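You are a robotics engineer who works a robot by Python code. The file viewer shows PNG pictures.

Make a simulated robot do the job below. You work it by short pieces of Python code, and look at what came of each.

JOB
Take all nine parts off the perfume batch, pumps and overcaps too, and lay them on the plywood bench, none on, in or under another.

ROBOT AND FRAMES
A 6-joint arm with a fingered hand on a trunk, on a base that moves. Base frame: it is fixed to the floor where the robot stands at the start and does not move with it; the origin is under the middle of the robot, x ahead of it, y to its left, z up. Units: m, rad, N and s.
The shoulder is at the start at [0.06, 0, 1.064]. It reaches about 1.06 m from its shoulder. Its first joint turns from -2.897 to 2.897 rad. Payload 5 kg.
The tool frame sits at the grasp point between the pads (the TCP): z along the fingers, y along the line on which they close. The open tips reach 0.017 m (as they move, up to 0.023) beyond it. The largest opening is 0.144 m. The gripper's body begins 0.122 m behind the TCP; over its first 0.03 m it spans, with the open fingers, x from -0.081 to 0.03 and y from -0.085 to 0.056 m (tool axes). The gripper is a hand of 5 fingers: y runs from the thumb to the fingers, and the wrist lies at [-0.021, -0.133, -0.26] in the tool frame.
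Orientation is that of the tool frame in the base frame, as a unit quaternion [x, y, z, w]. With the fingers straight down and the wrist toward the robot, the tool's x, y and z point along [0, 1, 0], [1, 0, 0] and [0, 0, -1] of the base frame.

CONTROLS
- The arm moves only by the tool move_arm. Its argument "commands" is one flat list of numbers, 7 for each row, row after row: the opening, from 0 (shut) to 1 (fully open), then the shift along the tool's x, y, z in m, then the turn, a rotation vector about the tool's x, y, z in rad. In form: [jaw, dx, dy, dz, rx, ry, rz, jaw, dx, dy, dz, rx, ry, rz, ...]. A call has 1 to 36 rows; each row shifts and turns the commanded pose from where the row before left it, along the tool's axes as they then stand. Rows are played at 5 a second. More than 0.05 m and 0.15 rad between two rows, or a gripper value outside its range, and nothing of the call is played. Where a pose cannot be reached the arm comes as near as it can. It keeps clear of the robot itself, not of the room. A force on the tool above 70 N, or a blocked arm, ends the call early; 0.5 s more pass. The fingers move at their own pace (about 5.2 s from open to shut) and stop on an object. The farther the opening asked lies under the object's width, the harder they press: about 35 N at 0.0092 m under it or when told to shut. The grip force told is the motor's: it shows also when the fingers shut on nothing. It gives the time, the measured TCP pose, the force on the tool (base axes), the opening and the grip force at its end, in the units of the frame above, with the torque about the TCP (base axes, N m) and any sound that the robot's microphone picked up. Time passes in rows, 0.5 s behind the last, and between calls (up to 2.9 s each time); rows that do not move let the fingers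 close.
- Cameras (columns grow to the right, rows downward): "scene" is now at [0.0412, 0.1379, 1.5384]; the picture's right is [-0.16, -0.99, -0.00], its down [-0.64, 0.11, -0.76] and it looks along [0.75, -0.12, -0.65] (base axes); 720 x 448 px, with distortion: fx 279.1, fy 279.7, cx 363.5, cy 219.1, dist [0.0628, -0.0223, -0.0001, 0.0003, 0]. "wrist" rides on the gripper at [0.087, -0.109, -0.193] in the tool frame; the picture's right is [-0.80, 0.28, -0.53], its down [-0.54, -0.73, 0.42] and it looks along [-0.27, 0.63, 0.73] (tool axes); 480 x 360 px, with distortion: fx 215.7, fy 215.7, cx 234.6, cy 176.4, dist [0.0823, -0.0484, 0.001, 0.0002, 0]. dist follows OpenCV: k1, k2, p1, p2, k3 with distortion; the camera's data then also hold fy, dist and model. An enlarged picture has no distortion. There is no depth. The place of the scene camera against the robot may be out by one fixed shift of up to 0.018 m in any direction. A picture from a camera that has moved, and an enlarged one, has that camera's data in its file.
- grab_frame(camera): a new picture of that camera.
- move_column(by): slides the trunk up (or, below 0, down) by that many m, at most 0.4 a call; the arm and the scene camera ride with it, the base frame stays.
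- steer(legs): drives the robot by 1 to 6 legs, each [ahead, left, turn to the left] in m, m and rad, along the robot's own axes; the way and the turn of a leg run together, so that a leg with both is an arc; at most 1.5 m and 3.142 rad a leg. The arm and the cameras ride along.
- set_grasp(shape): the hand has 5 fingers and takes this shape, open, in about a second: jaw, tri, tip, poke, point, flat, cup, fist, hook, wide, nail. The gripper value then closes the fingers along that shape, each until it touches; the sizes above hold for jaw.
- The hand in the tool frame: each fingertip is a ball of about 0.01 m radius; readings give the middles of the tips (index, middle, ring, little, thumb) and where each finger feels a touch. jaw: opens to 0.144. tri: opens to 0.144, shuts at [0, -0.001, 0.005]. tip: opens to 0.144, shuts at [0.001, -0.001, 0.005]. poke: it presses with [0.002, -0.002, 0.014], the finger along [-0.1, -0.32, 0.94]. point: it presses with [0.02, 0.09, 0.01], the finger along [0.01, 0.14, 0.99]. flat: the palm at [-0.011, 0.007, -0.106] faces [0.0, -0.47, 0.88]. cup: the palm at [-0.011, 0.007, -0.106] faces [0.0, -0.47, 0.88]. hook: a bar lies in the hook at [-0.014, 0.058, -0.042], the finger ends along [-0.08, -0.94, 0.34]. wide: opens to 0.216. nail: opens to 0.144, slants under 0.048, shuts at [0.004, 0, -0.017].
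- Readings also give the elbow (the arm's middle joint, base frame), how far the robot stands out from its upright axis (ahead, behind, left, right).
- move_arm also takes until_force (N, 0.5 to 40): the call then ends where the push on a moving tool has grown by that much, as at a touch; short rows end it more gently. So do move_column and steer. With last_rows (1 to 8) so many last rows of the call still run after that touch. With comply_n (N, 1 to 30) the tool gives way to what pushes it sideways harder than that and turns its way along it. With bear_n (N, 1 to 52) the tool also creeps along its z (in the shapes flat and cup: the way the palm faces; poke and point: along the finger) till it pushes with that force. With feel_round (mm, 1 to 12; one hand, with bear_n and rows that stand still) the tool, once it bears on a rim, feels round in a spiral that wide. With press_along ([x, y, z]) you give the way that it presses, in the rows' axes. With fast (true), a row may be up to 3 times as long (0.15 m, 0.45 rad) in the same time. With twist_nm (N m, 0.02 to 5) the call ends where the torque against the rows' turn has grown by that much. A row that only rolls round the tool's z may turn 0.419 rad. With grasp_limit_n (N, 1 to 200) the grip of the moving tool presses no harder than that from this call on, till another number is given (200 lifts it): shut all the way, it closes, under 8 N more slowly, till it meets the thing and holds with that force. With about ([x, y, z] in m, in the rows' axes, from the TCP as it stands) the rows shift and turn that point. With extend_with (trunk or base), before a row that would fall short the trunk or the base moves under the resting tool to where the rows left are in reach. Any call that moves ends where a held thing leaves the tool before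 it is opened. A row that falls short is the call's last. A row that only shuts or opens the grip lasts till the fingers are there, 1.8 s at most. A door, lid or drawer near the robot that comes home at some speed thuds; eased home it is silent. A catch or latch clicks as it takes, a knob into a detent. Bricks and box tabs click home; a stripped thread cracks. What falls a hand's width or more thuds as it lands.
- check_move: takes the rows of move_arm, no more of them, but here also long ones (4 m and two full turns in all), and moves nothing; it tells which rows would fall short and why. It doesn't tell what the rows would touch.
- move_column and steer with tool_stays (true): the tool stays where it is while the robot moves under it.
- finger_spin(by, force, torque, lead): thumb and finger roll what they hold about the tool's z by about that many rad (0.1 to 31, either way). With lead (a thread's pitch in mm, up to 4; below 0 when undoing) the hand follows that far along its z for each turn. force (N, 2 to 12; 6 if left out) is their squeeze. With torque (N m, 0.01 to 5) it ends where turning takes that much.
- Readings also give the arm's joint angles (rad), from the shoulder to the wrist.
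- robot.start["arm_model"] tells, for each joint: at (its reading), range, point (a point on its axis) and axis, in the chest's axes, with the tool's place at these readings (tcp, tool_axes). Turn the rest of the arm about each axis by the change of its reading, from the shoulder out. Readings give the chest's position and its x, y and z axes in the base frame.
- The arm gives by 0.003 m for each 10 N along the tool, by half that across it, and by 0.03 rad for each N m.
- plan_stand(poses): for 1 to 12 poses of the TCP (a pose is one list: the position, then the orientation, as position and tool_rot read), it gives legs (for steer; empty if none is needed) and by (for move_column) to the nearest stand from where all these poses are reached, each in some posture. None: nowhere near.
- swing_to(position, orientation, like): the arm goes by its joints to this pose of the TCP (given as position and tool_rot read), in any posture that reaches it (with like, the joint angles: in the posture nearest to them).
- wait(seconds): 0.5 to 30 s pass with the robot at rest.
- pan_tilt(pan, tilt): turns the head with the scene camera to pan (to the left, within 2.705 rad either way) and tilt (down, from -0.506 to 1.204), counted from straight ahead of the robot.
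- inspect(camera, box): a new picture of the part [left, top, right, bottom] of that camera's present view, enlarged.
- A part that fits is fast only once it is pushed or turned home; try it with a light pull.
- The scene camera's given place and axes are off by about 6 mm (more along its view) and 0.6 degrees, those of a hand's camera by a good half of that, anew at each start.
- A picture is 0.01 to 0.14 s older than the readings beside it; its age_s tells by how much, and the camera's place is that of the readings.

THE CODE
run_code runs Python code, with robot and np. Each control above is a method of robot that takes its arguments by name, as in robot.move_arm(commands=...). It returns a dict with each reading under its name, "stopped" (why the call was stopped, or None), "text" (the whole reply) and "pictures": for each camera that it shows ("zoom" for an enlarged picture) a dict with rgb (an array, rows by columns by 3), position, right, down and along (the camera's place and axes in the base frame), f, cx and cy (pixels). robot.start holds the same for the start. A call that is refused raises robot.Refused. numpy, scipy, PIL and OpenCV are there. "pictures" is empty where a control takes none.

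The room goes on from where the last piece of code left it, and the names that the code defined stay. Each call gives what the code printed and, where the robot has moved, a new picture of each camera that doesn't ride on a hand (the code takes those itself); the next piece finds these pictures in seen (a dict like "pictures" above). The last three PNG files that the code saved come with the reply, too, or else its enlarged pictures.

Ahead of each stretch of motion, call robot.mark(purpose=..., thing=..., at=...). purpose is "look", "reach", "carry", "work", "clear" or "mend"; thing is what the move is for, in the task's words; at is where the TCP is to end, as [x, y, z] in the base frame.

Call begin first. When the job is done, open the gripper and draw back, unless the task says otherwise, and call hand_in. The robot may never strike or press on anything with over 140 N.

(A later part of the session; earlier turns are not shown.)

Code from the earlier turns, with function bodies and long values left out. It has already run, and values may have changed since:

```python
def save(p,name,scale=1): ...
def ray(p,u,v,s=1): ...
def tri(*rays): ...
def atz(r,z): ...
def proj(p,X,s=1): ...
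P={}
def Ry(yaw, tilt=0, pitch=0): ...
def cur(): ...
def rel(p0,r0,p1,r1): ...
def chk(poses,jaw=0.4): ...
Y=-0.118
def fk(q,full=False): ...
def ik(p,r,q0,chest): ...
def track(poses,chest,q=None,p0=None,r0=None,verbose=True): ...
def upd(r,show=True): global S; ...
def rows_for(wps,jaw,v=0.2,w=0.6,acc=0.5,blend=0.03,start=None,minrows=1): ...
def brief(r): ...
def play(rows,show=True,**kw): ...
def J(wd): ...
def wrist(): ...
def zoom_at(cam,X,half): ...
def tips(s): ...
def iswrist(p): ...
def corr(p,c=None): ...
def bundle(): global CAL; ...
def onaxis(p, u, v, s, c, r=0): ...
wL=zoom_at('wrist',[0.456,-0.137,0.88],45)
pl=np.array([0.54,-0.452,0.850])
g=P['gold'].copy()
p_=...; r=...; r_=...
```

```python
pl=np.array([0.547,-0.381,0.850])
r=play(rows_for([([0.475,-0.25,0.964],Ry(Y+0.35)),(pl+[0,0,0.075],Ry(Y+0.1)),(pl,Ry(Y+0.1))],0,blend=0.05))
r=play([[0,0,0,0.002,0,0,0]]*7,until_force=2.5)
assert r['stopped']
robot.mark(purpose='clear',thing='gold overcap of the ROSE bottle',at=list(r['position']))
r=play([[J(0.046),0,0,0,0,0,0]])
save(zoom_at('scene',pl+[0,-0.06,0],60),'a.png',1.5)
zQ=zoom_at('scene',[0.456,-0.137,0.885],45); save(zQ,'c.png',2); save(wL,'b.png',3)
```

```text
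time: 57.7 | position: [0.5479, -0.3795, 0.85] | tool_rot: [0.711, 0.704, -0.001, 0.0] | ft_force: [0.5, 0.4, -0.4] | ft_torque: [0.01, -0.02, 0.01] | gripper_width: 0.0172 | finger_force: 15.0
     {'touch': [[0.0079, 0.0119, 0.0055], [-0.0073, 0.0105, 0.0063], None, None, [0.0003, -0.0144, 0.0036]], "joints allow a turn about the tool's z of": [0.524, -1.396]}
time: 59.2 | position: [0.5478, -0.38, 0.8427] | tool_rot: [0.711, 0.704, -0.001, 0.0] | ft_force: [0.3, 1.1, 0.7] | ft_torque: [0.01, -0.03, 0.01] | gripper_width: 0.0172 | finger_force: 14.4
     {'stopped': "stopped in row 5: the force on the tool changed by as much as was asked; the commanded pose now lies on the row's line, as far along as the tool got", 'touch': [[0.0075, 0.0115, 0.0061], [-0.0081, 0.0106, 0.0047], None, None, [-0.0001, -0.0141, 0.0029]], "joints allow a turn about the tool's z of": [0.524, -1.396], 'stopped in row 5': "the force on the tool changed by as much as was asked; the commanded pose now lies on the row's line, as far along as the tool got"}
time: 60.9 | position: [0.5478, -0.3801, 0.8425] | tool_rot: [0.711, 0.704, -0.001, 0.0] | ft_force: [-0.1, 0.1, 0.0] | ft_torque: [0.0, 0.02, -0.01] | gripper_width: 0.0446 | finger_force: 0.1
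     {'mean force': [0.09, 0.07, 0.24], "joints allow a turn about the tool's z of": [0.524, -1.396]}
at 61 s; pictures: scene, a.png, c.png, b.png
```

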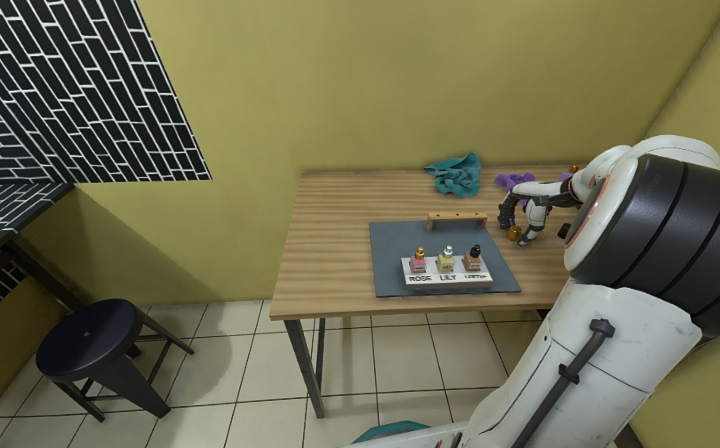

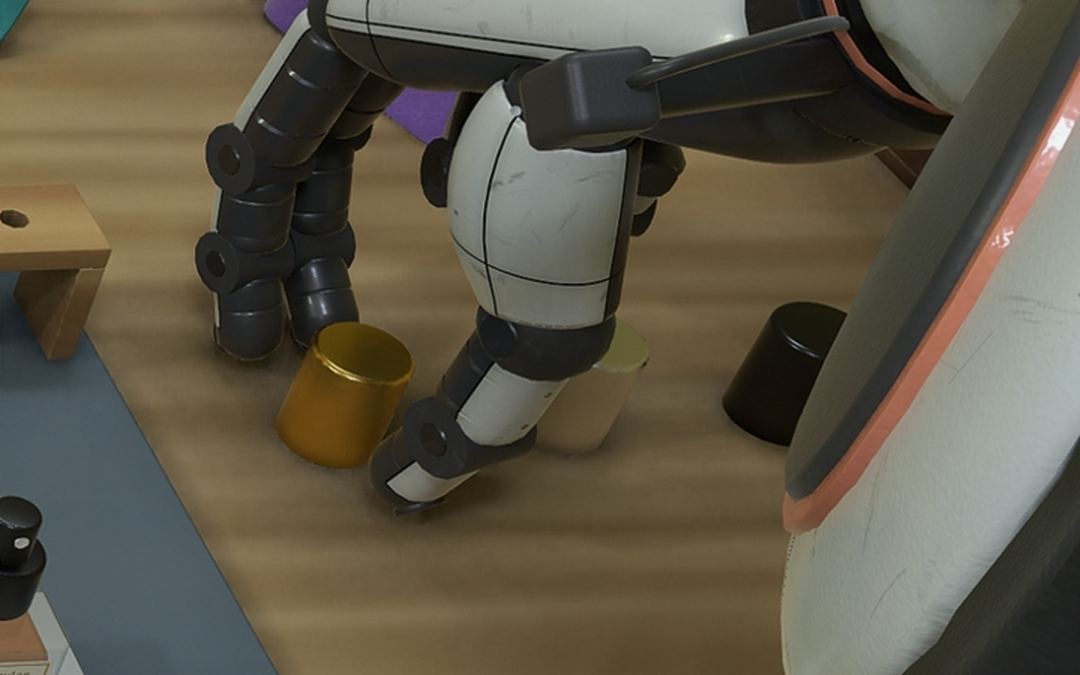

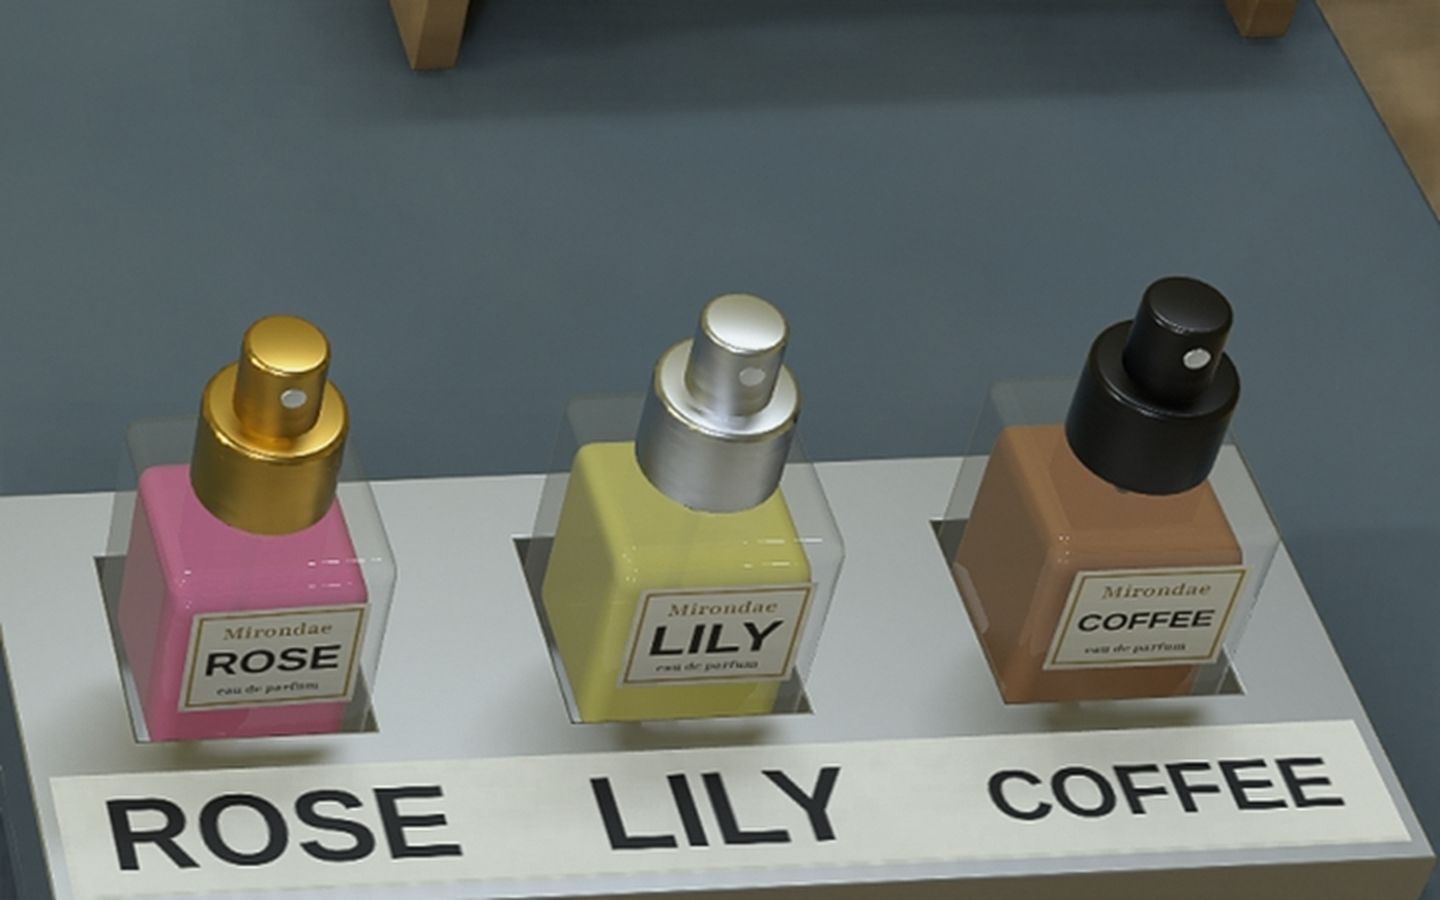

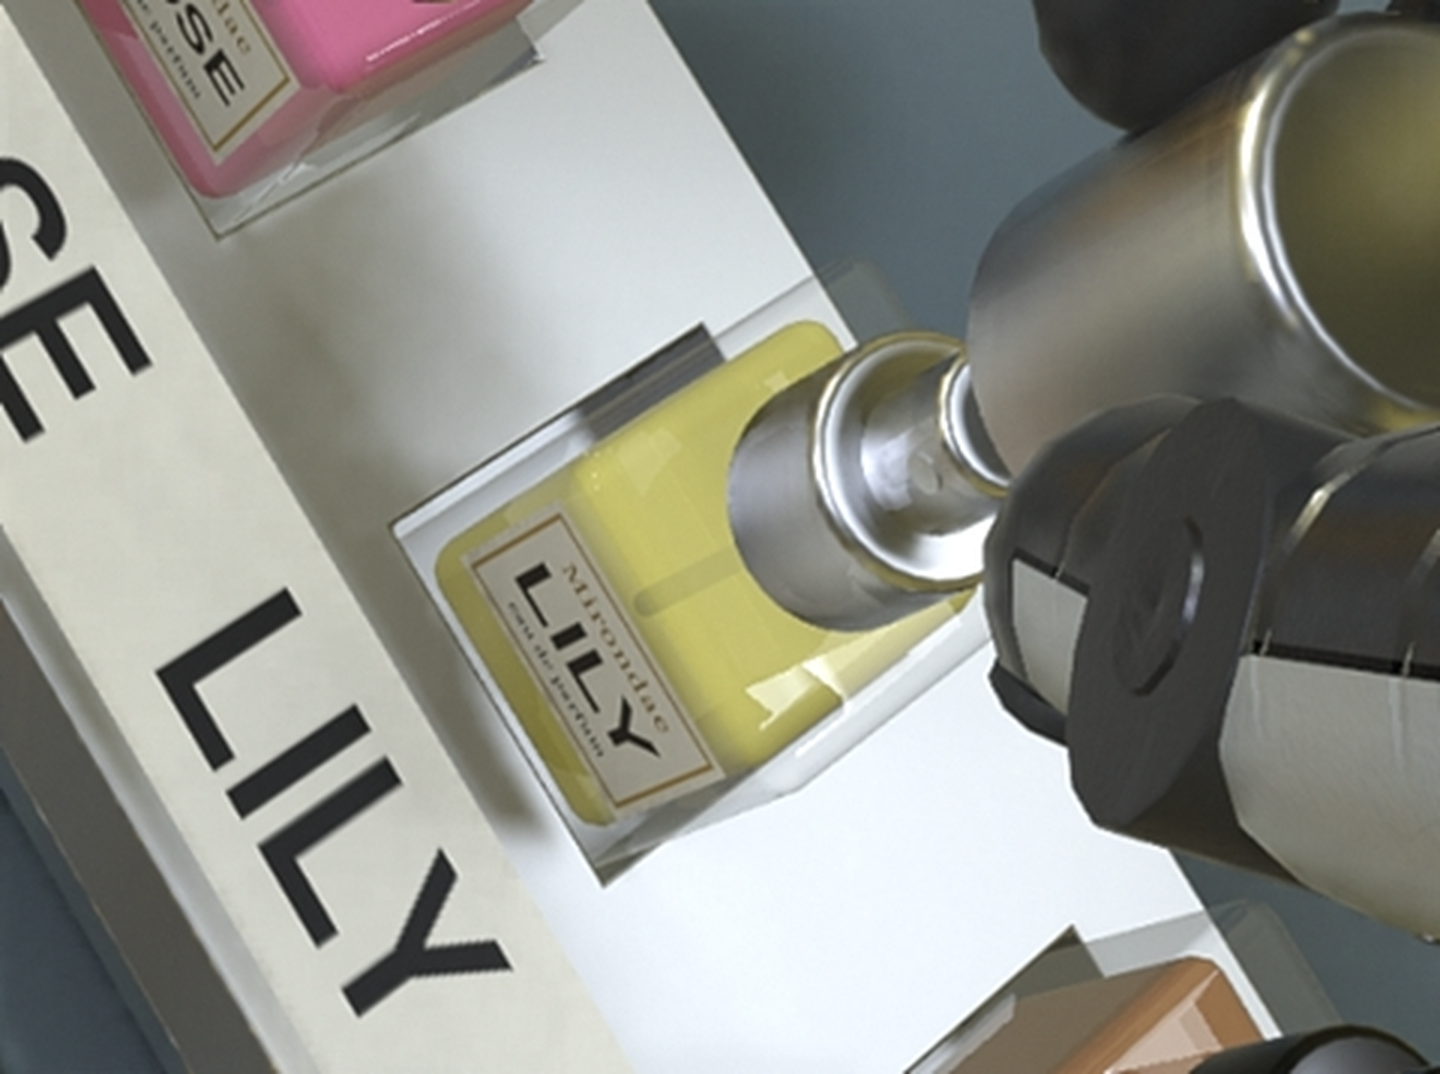

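```python
c=P['silver']
print('head top',onaxis(zQ,744,321,2,c),onaxis(zQ,286,343,2,P['gold']),onaxis(zQ,1187,304,2,P['black']))
print('collar sides',onaxis(zQ,641,420,2,c),onaxis(zQ,792,450,2,c))
print('head sides',onaxis(zQ,692,355,2,c),onaxis(zQ,780,375,2,c))
print('collar top front',onaxis(zQ,715,437,2,c,0.011))
print('collar bot front',onaxis(zQ,698,509,2,c,0.011))
print('tube end',onaxis(wL,645,603,3,c))
print('shoulder FR corner',onaxis(zQ,843,545,2,c+np.array([-0.017*0.993-0.017*0.118,0.017*0.118-0.017*0.993,0])))
print('shoulder BL corner',onaxis(zQ,568,398,2,c-np.array([-0.017*0.993-0.017*0.118,0.017*0.118-0.017*0.993,0])))
for n,(u,v) in dict(g=(286,343),s=(744,321),b=(1187,304)).items(): print(n,atz(ray(corr(zQ),u,v,2),0.9185))
```

```text
head top (np.float64(0.9181), np.float64(-0.0)) (np.float64(0.9172), np.float64(0.0002)) (np.float64(0.9174), np.float64(0.0011))
collar sides (np.float64(0.8934), np.float64(0.0101)) (np.float64(0.8961), np.float64(-0.0111))
head sides (np.float64(0.9089), np.float64(0.0056)) (np.float64(0.9098), np.float64(-0.0067))
collar top front (np.float64(0.9051), np.float64(-0.0004))
collar bot front (np.float64(0.89), np.float64(-0.0008))
tube end (np.float64(0.8473), np.float64(-0.0015))
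shoulder FR corner (np.float64(0.8879), np.float64(0.0015))
shoulder BL corner (np.float64(0.8854), np.float64(-0.0016))
g [ 0.4626 -0.0717  0.9185]
s [ 0.4556 -0.1369  0.9185]
b [ 0.448  -0.2     0.9185]
at 61 s; pictures: none, as the robot has not moved
```

```python
p_,r_=cur()
robot.mark(purpose='clear',thing='gold overcap of the ROSE bottle',at=[0.535,-0.37,0.93])
r=play(rows_for([([p_[0],p_[1],0.90],r_),([0.535,-0.37,0.93],r_)],J(0.046),blend=0.02))
g=np.array([0.4487,-0.2012,0.9035])
robot.mark(purpose='reach',thing='pump of the COFFEE bottle',at=[float(x) for x in g])
upd(robot.set_grasp(shape='tip'))
```

```text
time: 62.4 | position: [0.5352, -0.3706, 0.93] | tool_rot: [0.711, 0.704, -0.001, 0.001] | ft_force: [0.4, 0.7, -0.2] | ft_torque: [-0.01, 0.01, -0.02] | gripper_width: 0.0446 | finger_force: 0.2
     {"joints allow a turn about the tool's z of": [2.793, -1.222]}
time: 63.3
position: [0.5354, -0.3706, 0.9298]
tool_rot: [0.711, 0.704, -0.001, 0.0]
ft_force: [0.6, -0.3, 0.1]
ft_torque: [0.0, 0.02, -0.02]
gripper_width: 0.1391
finger_force: 0.2
shape: tip
fingertips: [[0.0002, 0.0804, 0.0039], [-0.0135, -0.0049, -0.0643], [-0.0347, -0.0106, -0.0788], [-0.0503, -0.0115, -0.088], [-0.0006, -0.0826, 0.0025]]
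joint angles: [0.852, 0.204, 0.0, 1.613, 0.283, 1.107, -1.398]
elbow: [0.1337, -0.0858, 1.2536]
trunk travel left (down, up): [-0.323, 0.267]
robot x, y, heading: [0.0003, -0.0036, -0.001]
stands out: [0.629, 0.319, 0.319, 0.46]
chest position: [0.0003, -0.0018, 0.9146]
chest axes: [[1.0, 0.0, -0.0006], [0.0, 1.0, 0.0006], [0.0006, -0.0006, 1.0]]
head pan, tilt: [-0.164, 0.707]
at 63 s; pictures: scene
```

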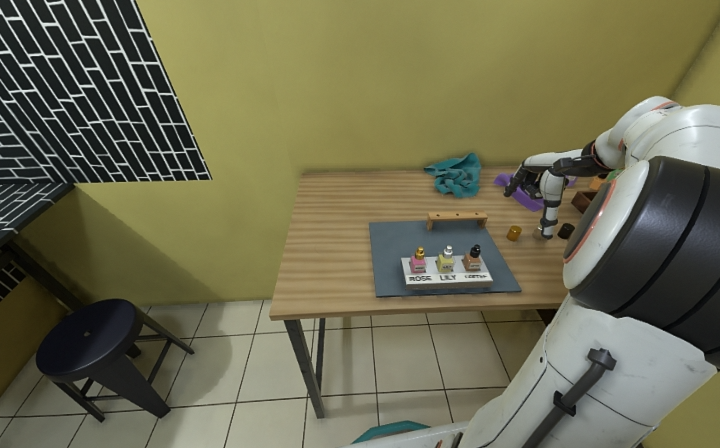

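```python
YP=Y+0.15
r=play(rows_for([([g[0],g[1]-0.004,0.955],Ry(YP)),([g[0],g[1],0.932],Ry(YP))],J(0.036),v=0.12,blend=0.03))
r=play(rows_for([(g,Ry(YP))],J(0.036),v=0.06))
print(r['fingertips'])
wB=zoom_at('wrist',g,45);zB=zoom_at('scene',g,30)
save(wB,'b.png',2); save(zB,'c.png',1.5)
```

```text
time: 66.5 | position: [0.4498, -0.2009, 0.9319] | tool_rot: [0.696, 0.718, 0.0, 0.001] | ft_force: [0.8, 0.7, -0.5] | ft_torque: [0.01, 0.03, 0.0] | gripper_width: 0.0356 | finger_force: 0.1
     {"joints allow a turn about the tool's z of": [4.538, -1.396]}
time: 67.6 | position: [0.4488, -0.2006, 0.9039] | tool_rot: [0.696, 0.718, 0.001, 0.001] | ft_force: [0.9, 0.1, 1.0] | ft_torque: [0.01, 0.05, -0.02] | gripper_width: 0.0356 | finger_force: 0.0
     {"joints allow a turn about the tool's z of": [0.349, -1.396]}
[[0.0011, 0.0285, 0.0052], [-0.0118, -0.0052, -0.0674], [-0.0346, -0.0101, -0.0779], [-0.0513, -0.0109, -0.0869], [0.0003, -0.0306, 0.0052]]
at 68 s; pictures: scene, b.png, c.png
```

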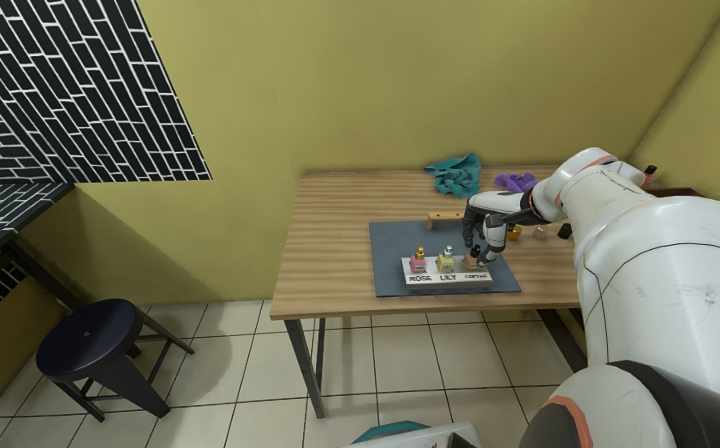

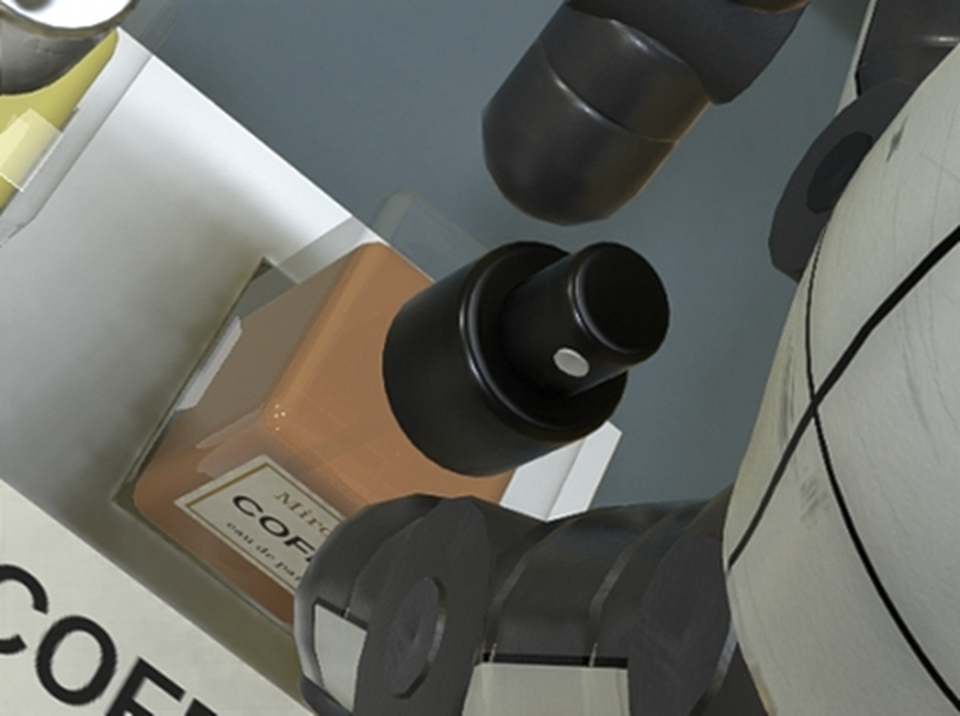

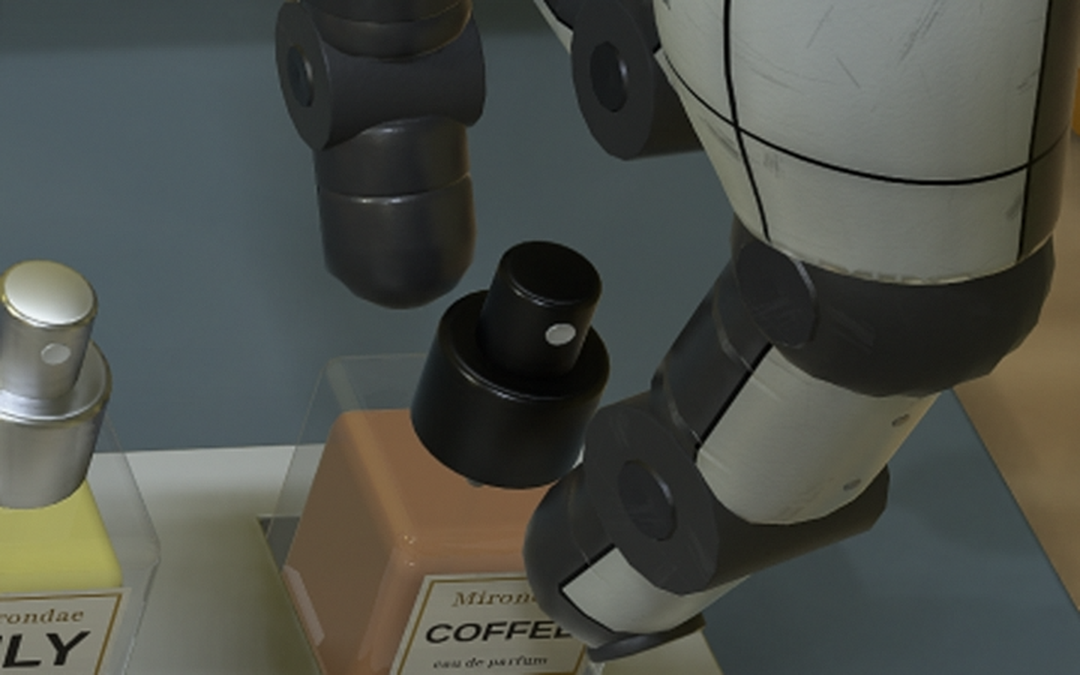

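```python
print(tri(ray(corr(wB),620,302,2),ray(corr(zB),550,275,1.5)), atz(ray(corr(wB),620,302,2),0.9178))
r=play([[0,0,0,0,0,0,0]],grasp_limit_n=18); print(r['fingertips'])
robot.mark(purpose='work',thing='pump of the COFFEE bottle',at=[float(g[0]),float(g[1]),0.908])
r=play([[0,0,0,0,0,0,-0.05]]*6,twist_nm=0.25); print(r['fingertips'])
wB=zoom_at('wrist',g,45);zB=zoom_at('scene',g,30)
save(wB,'b.png',2); save(zB,'c.png',1.5)
```

```text
(array([ 0.4511, -0.204 ,  0.9137]), [0.0009281543864763618, 0.0009281543864762975]) [ 0.4476 -0.2025  0.9178]
time: 69.3 | position: [0.4486, -0.2008, 0.9034] | tool_rot: [0.696, 0.718, 0.001, 0.001] | ft_force: [-0.6, -1.6, 0.7] | ft_torque: [-0.01, -0.06, -0.01] | gripper_width: 0.0142 | finger_force: 17.8
     {'mean force': [-0.14, -0.2, 0.89], 'touch': [[0.0011, 0.011, 0.0075], None, None, None, [0.0006, -0.0099, 0.0042]], "joints allow a turn about the tool's z of": [0.349, -1.396]}
[[0.0007, 0.0176, 0.0054], [-0.0117, -0.006, -0.0759], [-0.0349, -0.0101, -0.0865], [-0.0509, -0.0102, -0.0942], [0.0006, -0.0182, 0.0035]]
time: 71.0 | position: [0.4476, -0.2009, 0.903] | tool_rot: [0.586, 0.811, 0.004, 0.001] | ft_force: [-0.4, 0.7, 0.3] | ft_torque: [-0.02, -0.08, -0.22] | gripper_width: 0.0121 | finger_force: 18.3
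     {'touch': [[0.002, 0.0172, 0.0128], None, None, None, [-0.0017, -0.0116, 0.0084]], "joints allow a turn about the tool's z of": [0.698, -1.222]}
[[0.0011, 0.0196, 0.0061], [-0.0116, -0.0029, -0.0845], [-0.0356, -0.0065, -0.0932], [-0.0519, -0.0084, -0.1006], [0.0039, -0.0171, 0.0048]]
at 71 s; pictures: scene, b.png, c.png
```

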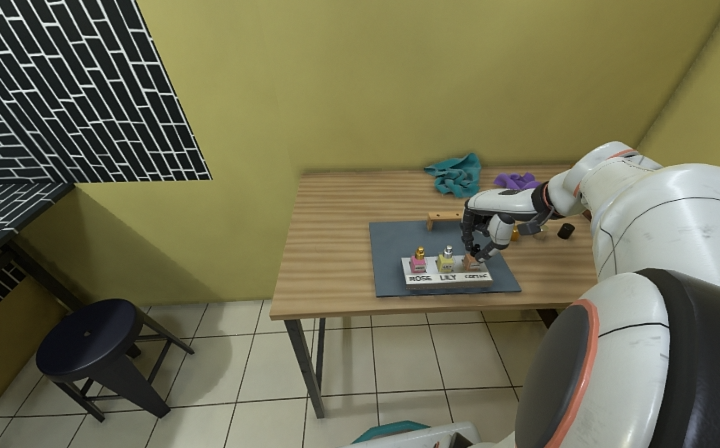

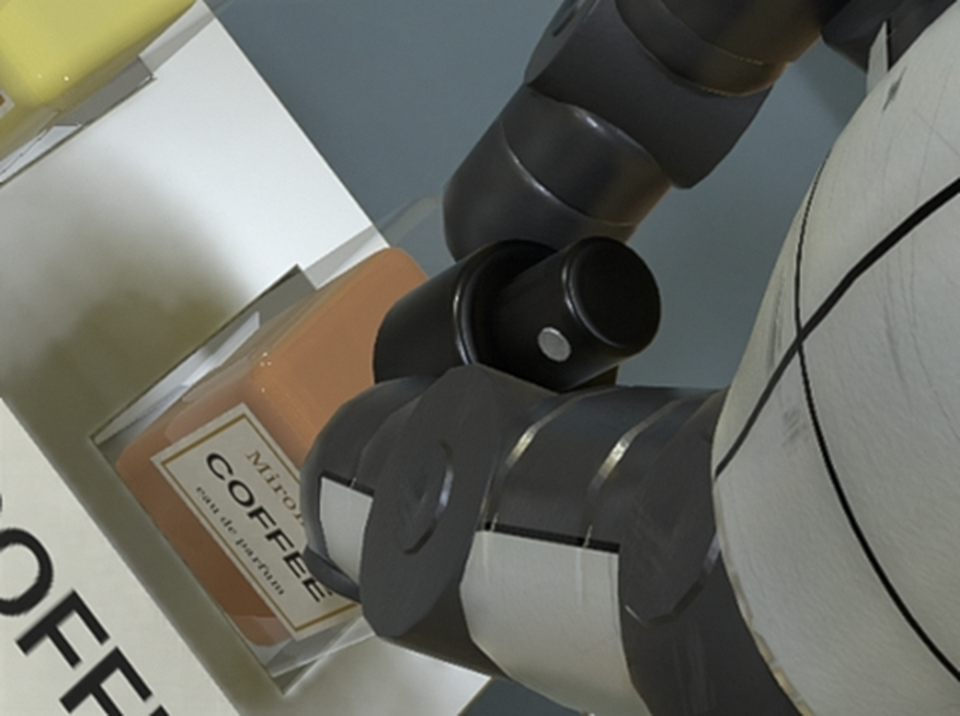

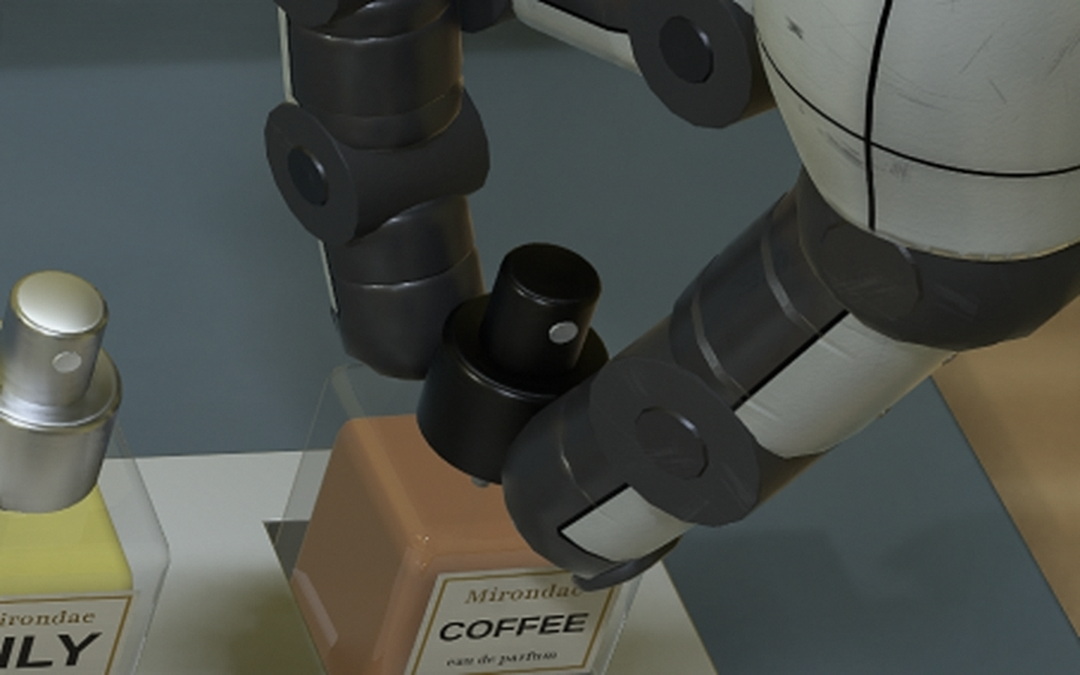

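```python
zA=zoom_at('scene',[0.45,-0.14,0.87],55)
r=play([[0,0,0,-0.001,0,0,-0.02]]*4,twist_nm=0.15); print(r['fingertips'])
wB=zoom_at('wrist',g,45);zB=zoom_at('scene',[0.45,-0.14,0.87],55)
save(zA,'a.png',1.5);save(wB,'b.png',2); save(zB,'c.png',1.5)
```

```text
time: 72.4 | position: [0.4481, -0.2038, 0.9051] | tool_rot: [0.553, 0.833, 0.001, 0.002] | ft_force: [-1.1, -0.8, -3.2] | ft_torque: [-0.03, -0.04, -0.27] | gripper_width: 0.0122 | finger_force: 17.9
     {'touch': [[0.003, 0.0194, 0.0161], None, None, None, [0.0007, -0.0145, 0.0112]], "joints allow a turn about the tool's z of": [0.698, -1.047]}
[[0.0011, 0.0196, 0.0061], [-0.0116, -0.0029, -0.0845], [-0.0356, -0.0065, -0.0932], [-0.0519, -0.0084, -0.1006], [0.0064, -0.0176, 0.005]]
at 72 s; pictures: scene, a.png, b.png, c.png
```

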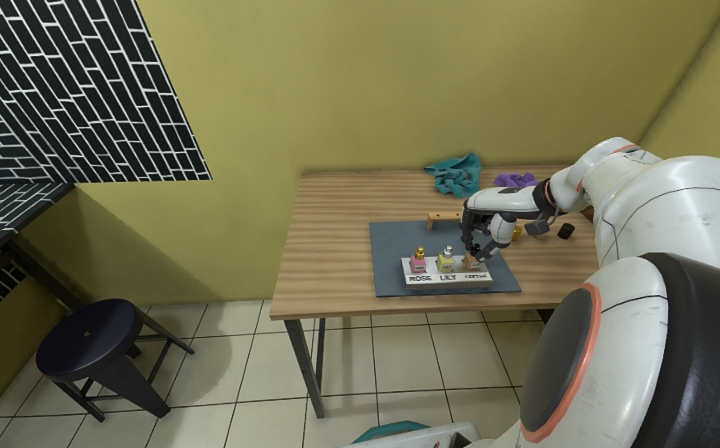

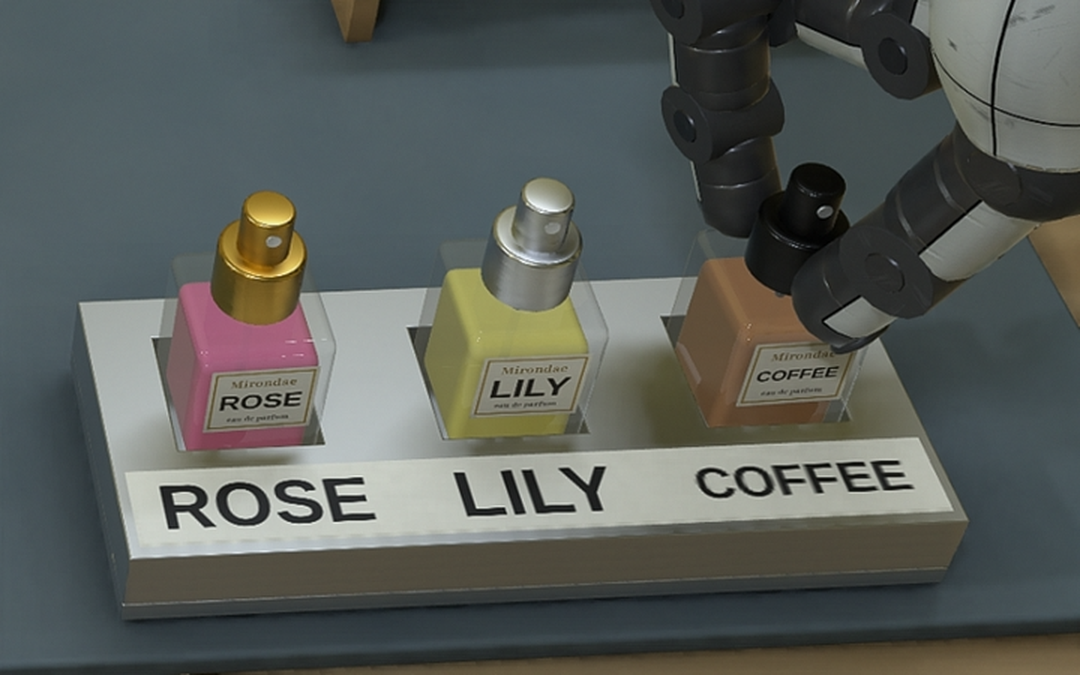

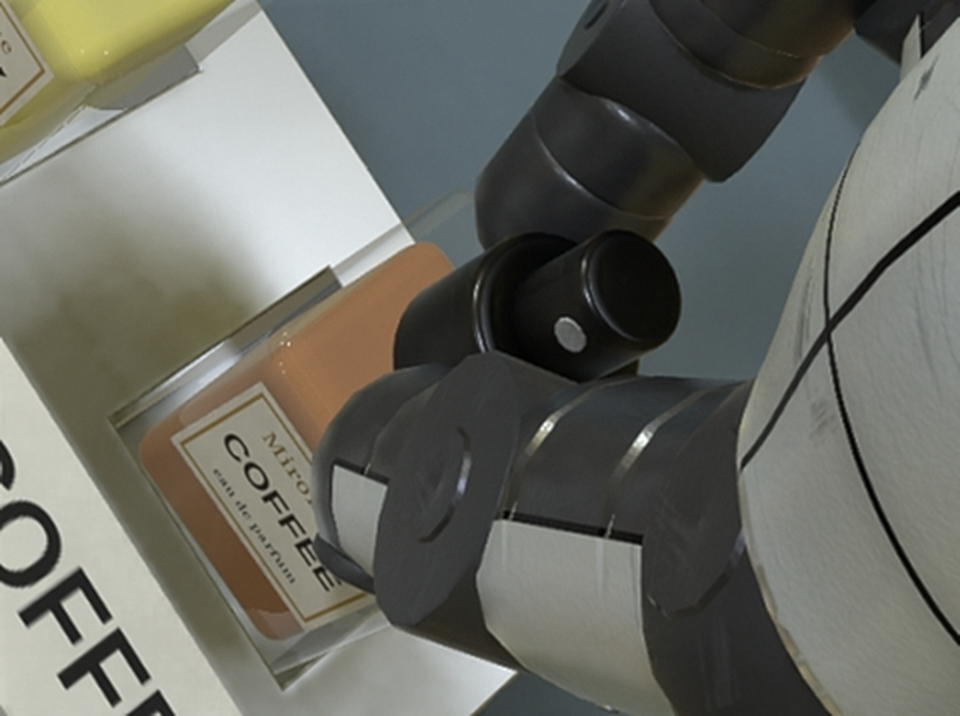

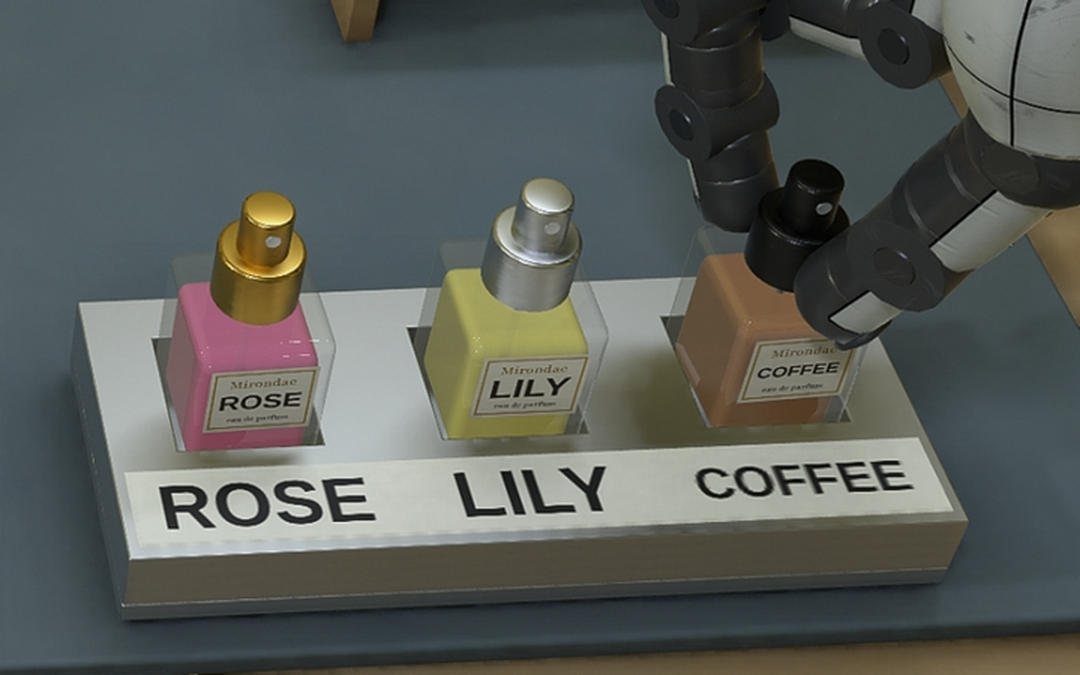

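```python
r=play([[0,0,-0.001,0,0,0,0]]*6,until_force=6,grasp_limit_n=25); print(r['fingertips'])
wB=zoom_at('wrist',g,45);zB=zoom_at('scene',[0.45,-0.14,0.87],55)
save(wB,'b.png',2); save(zB,'c.png',1.5)
```

```text
time: 73.7 | position: [0.4485, -0.2051, 0.9079] | tool_rot: [0.558, 0.83, 0.002, 0.005] | ft_force: [2.4, -1.9, -3.3] | ft_torque: [-0.08, -0.29, -0.5] | gripper_width: 0.0114 | finger_force: 25.0
     {'stopped': "stopped in row 4: the force on the tool changed by as much as was asked; the commanded pose now lies on the row's line, as far along as the tool got", 'touch': [[0.0074, 0.0216, 0.0164], None, None, None, [0.0024, -0.0145, 0.0114]], "joints allow a turn about the tool's z of": [0.873, -1.047], 'stopped in row 4': "the force on the tool changed by as much as was asked; the commanded pose now lies on the row's line, as far along as the tool got"}
[[0.0029, 0.0201, 0.0068], [-0.012, -0.0026, -0.0836], [-0.0356, -0.0065, -0.0932], [-0.0519, -0.0084, -0.1006], [0.0076, -0.0173, 0.0037]]
at 74 s; pictures: scene, b.png, c.png
```

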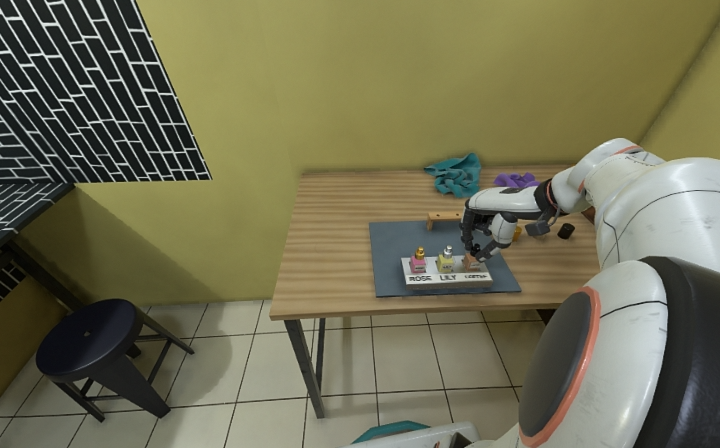

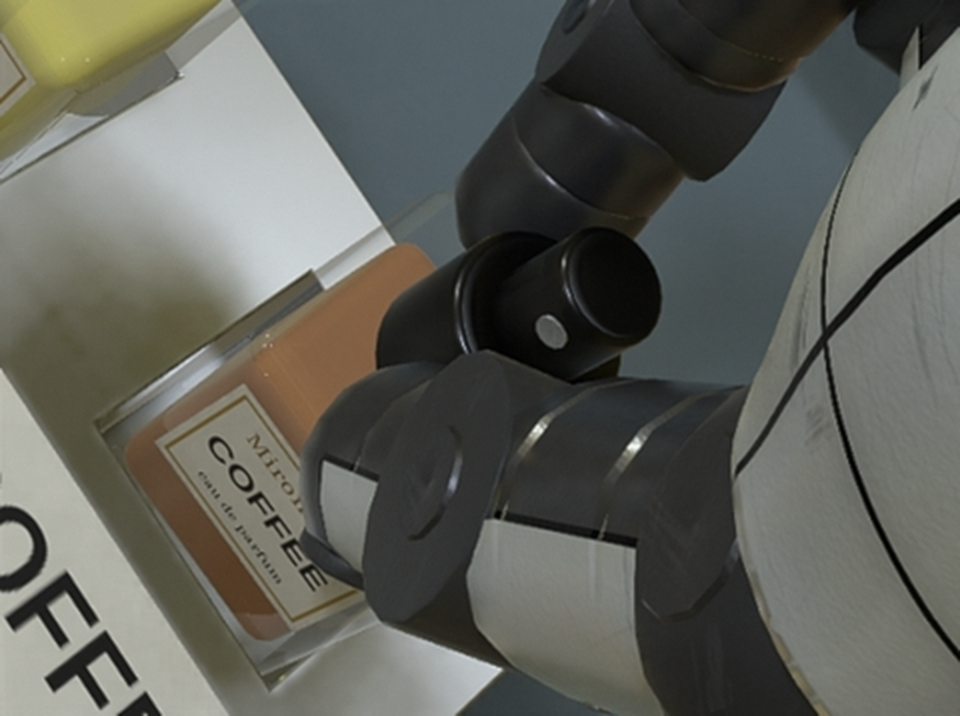

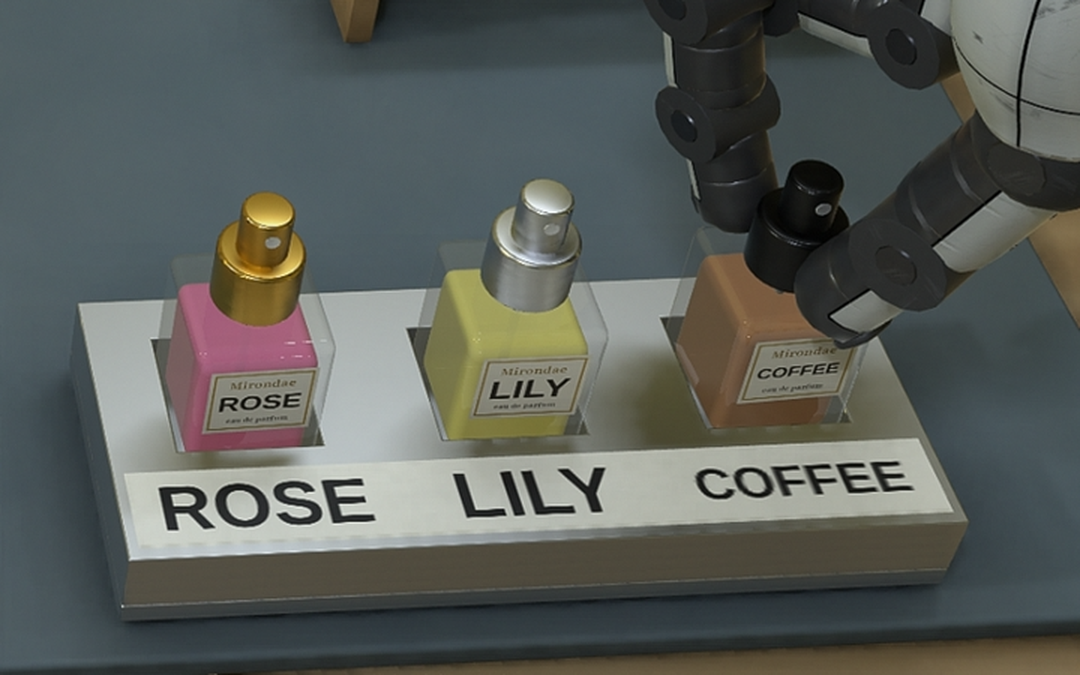

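```python
r=play([[0,0,0,-0.0015,0,0,0]]*4,until_force=18); print(r['fingertips'])
wB=zoom_at('wrist',g,45);zB=zoom_at('scene',[0.45,-0.14,0.87],55)
save(zoom_at('scene',g,25),'a.png',1.5);save(wB,'b.png',2); save(zB,'c.png',1.5)
```

```text
time: 75.0 | position: [0.4487, -0.2041, 0.9109] | tool_rot: [0.555, 0.832, 0.002, 0.005] | ft_force: [2.7, -3.1, -6.8] | ft_torque: [-0.11, -0.26, -0.5] | gripper_width: 0.0114 | finger_force: 24.6
     {'touch': [[0.0071, 0.0208, 0.0172], None, None, None, [0.0019, -0.0147, 0.0109]], "joints allow a turn about the tool's z of": [0.873, -1.047]}
[[0.0029, 0.0201, 0.0068], [-0.012, -0.0026, -0.0836], [-0.0356, -0.0065, -0.0932], [-0.0519, -0.0084, -0.1006], [0.0076, -0.0173, 0.0037]]
at 75 s; pictures: scene, a.png, b.png, c.png
```

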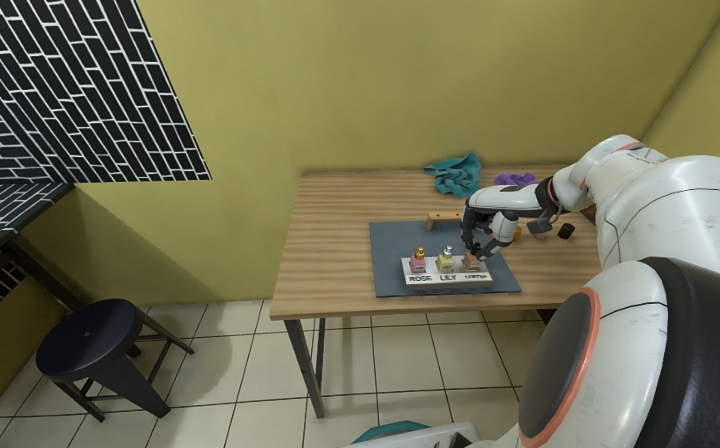

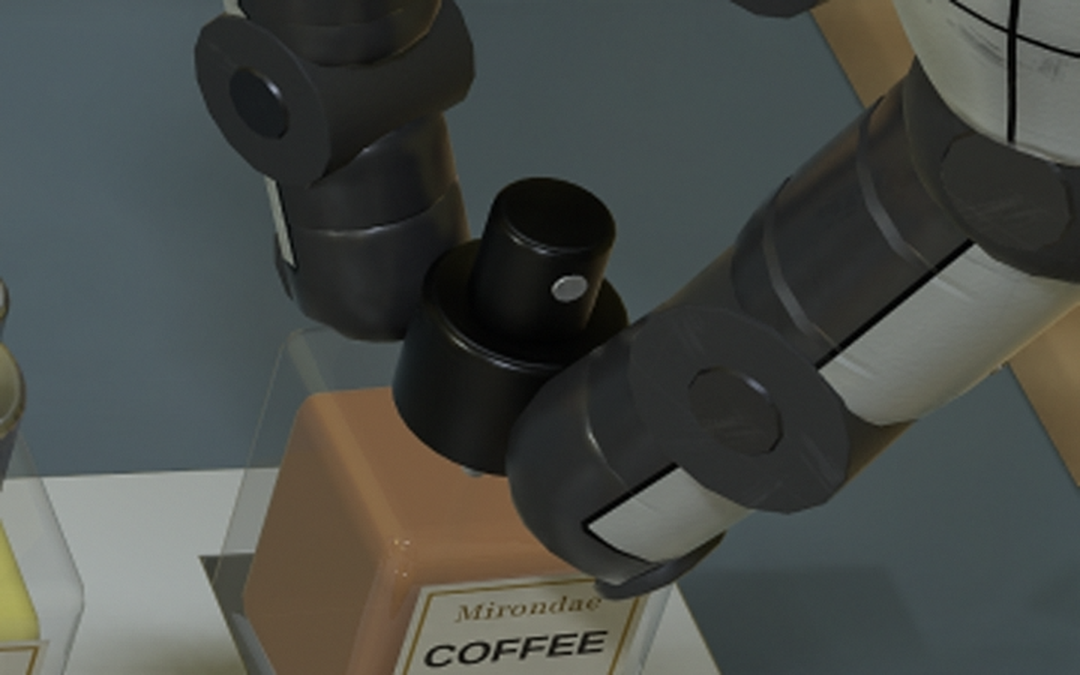

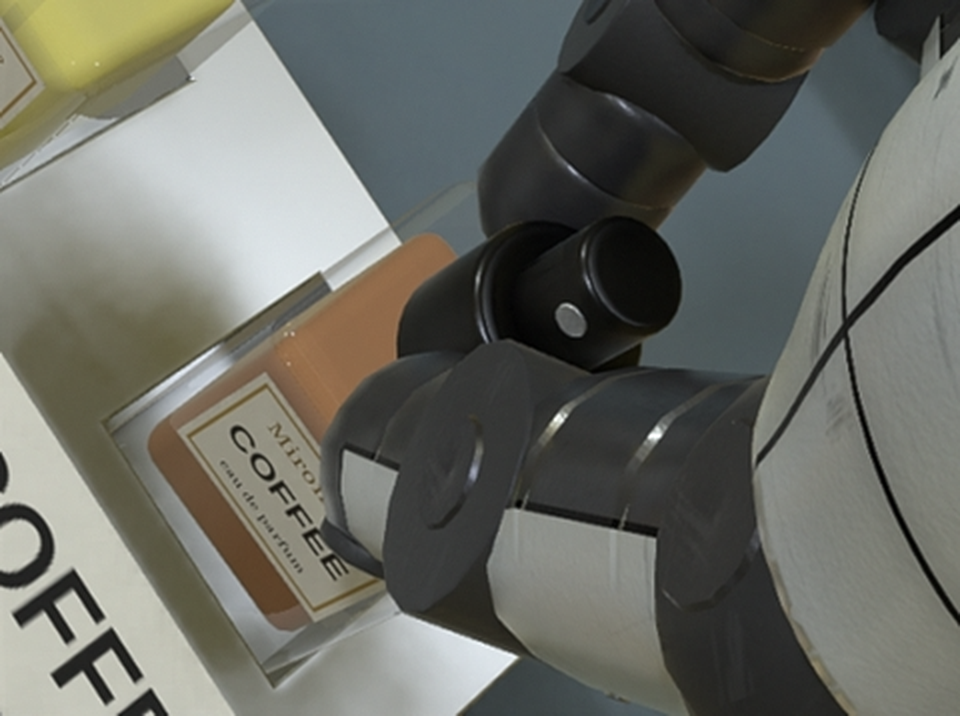

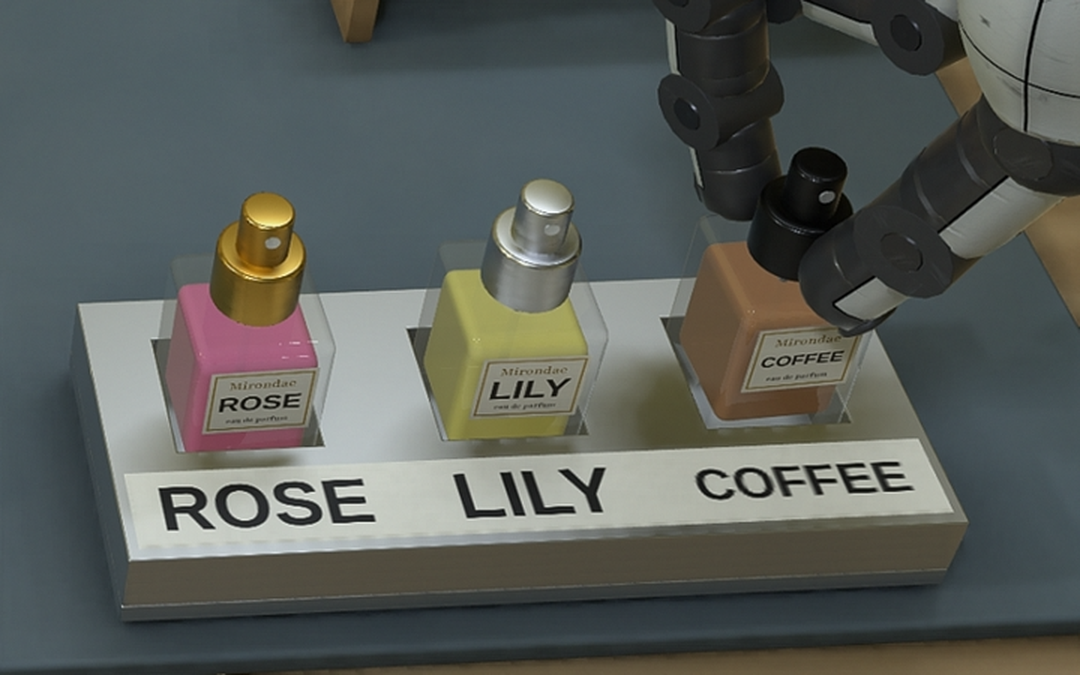

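```python
g=np.array([0.4483,-0.2015,0.9062])
robot.mark(purpose='mend',thing='pump of the COFFEE bottle',at=[float(x) for x in g])
r=play([[0,0,0.001,0.003,0,0,0.06]]*3)
r=play([[J(0.030),0,0,0,0,0,0]])
r=play(rows_for([(g,Ry(Y))],J(0.030),v=0.06,w=0.5)); print(r['fingertips'])
wB=zoom_at('wrist',g,45);zB=zoom_at('scene',[0.45,-0.14,0.87],55)
save(wB,'b.png',2); save(zB,'c.png',1.5)
```

```text
time: 75.9 | position: [0.4498, -0.2035, 0.9056] | tool_rot: [0.624, 0.781, 0.002, 0.001] | ft_force: [-2.6, -1.2, 1.9] | ft_torque: [-0.1, 0.06, -0.27] | gripper_width: 0.0114 | finger_force: 25.4
     {'touch': [[0.0062, 0.0178, 0.0141], None, None, None, [0.0007, -0.0115, 0.009]], "joints allow a turn about the tool's z of": [0.524, -1.222]}
time: 77.4 | position: [0.4515, -0.2009, 0.9048] | tool_rot: [0.622, 0.783, 0.001, 0.001] | ft_force: [0.7, -0.4, -0.5] | ft_torque: [0.03, 0.02, 0.0] | gripper_width: 0.0293 | finger_force: 0.0
     {'mean force': [-0.44, -0.28, 0.41], "joints allow a turn about the tool's z of": [0.524, -1.222]}
time: 78.9 | position: [0.4471, -0.2006, 0.906] | tool_rot: [0.748, 0.664, 0.002, -0.003] | ft_force: [0.3, 0.0, 0.9] | ft_torque: [-0.04, 0.01, -0.04] | gripper_width: 0.0288 | finger_force: 0.0
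     {"joints allow a turn about the tool's z of": [0.175, -1.571]}
[[0.0007, 0.0255, 0.0062], [-0.0142, -0.004, -0.0669], [-0.035, -0.0096, -0.079], [-0.0515, -0.0118, -0.0881], [0.0, -0.0259, 0.0037]]
at 79 s; pictures: scene, b.png, c.png
```

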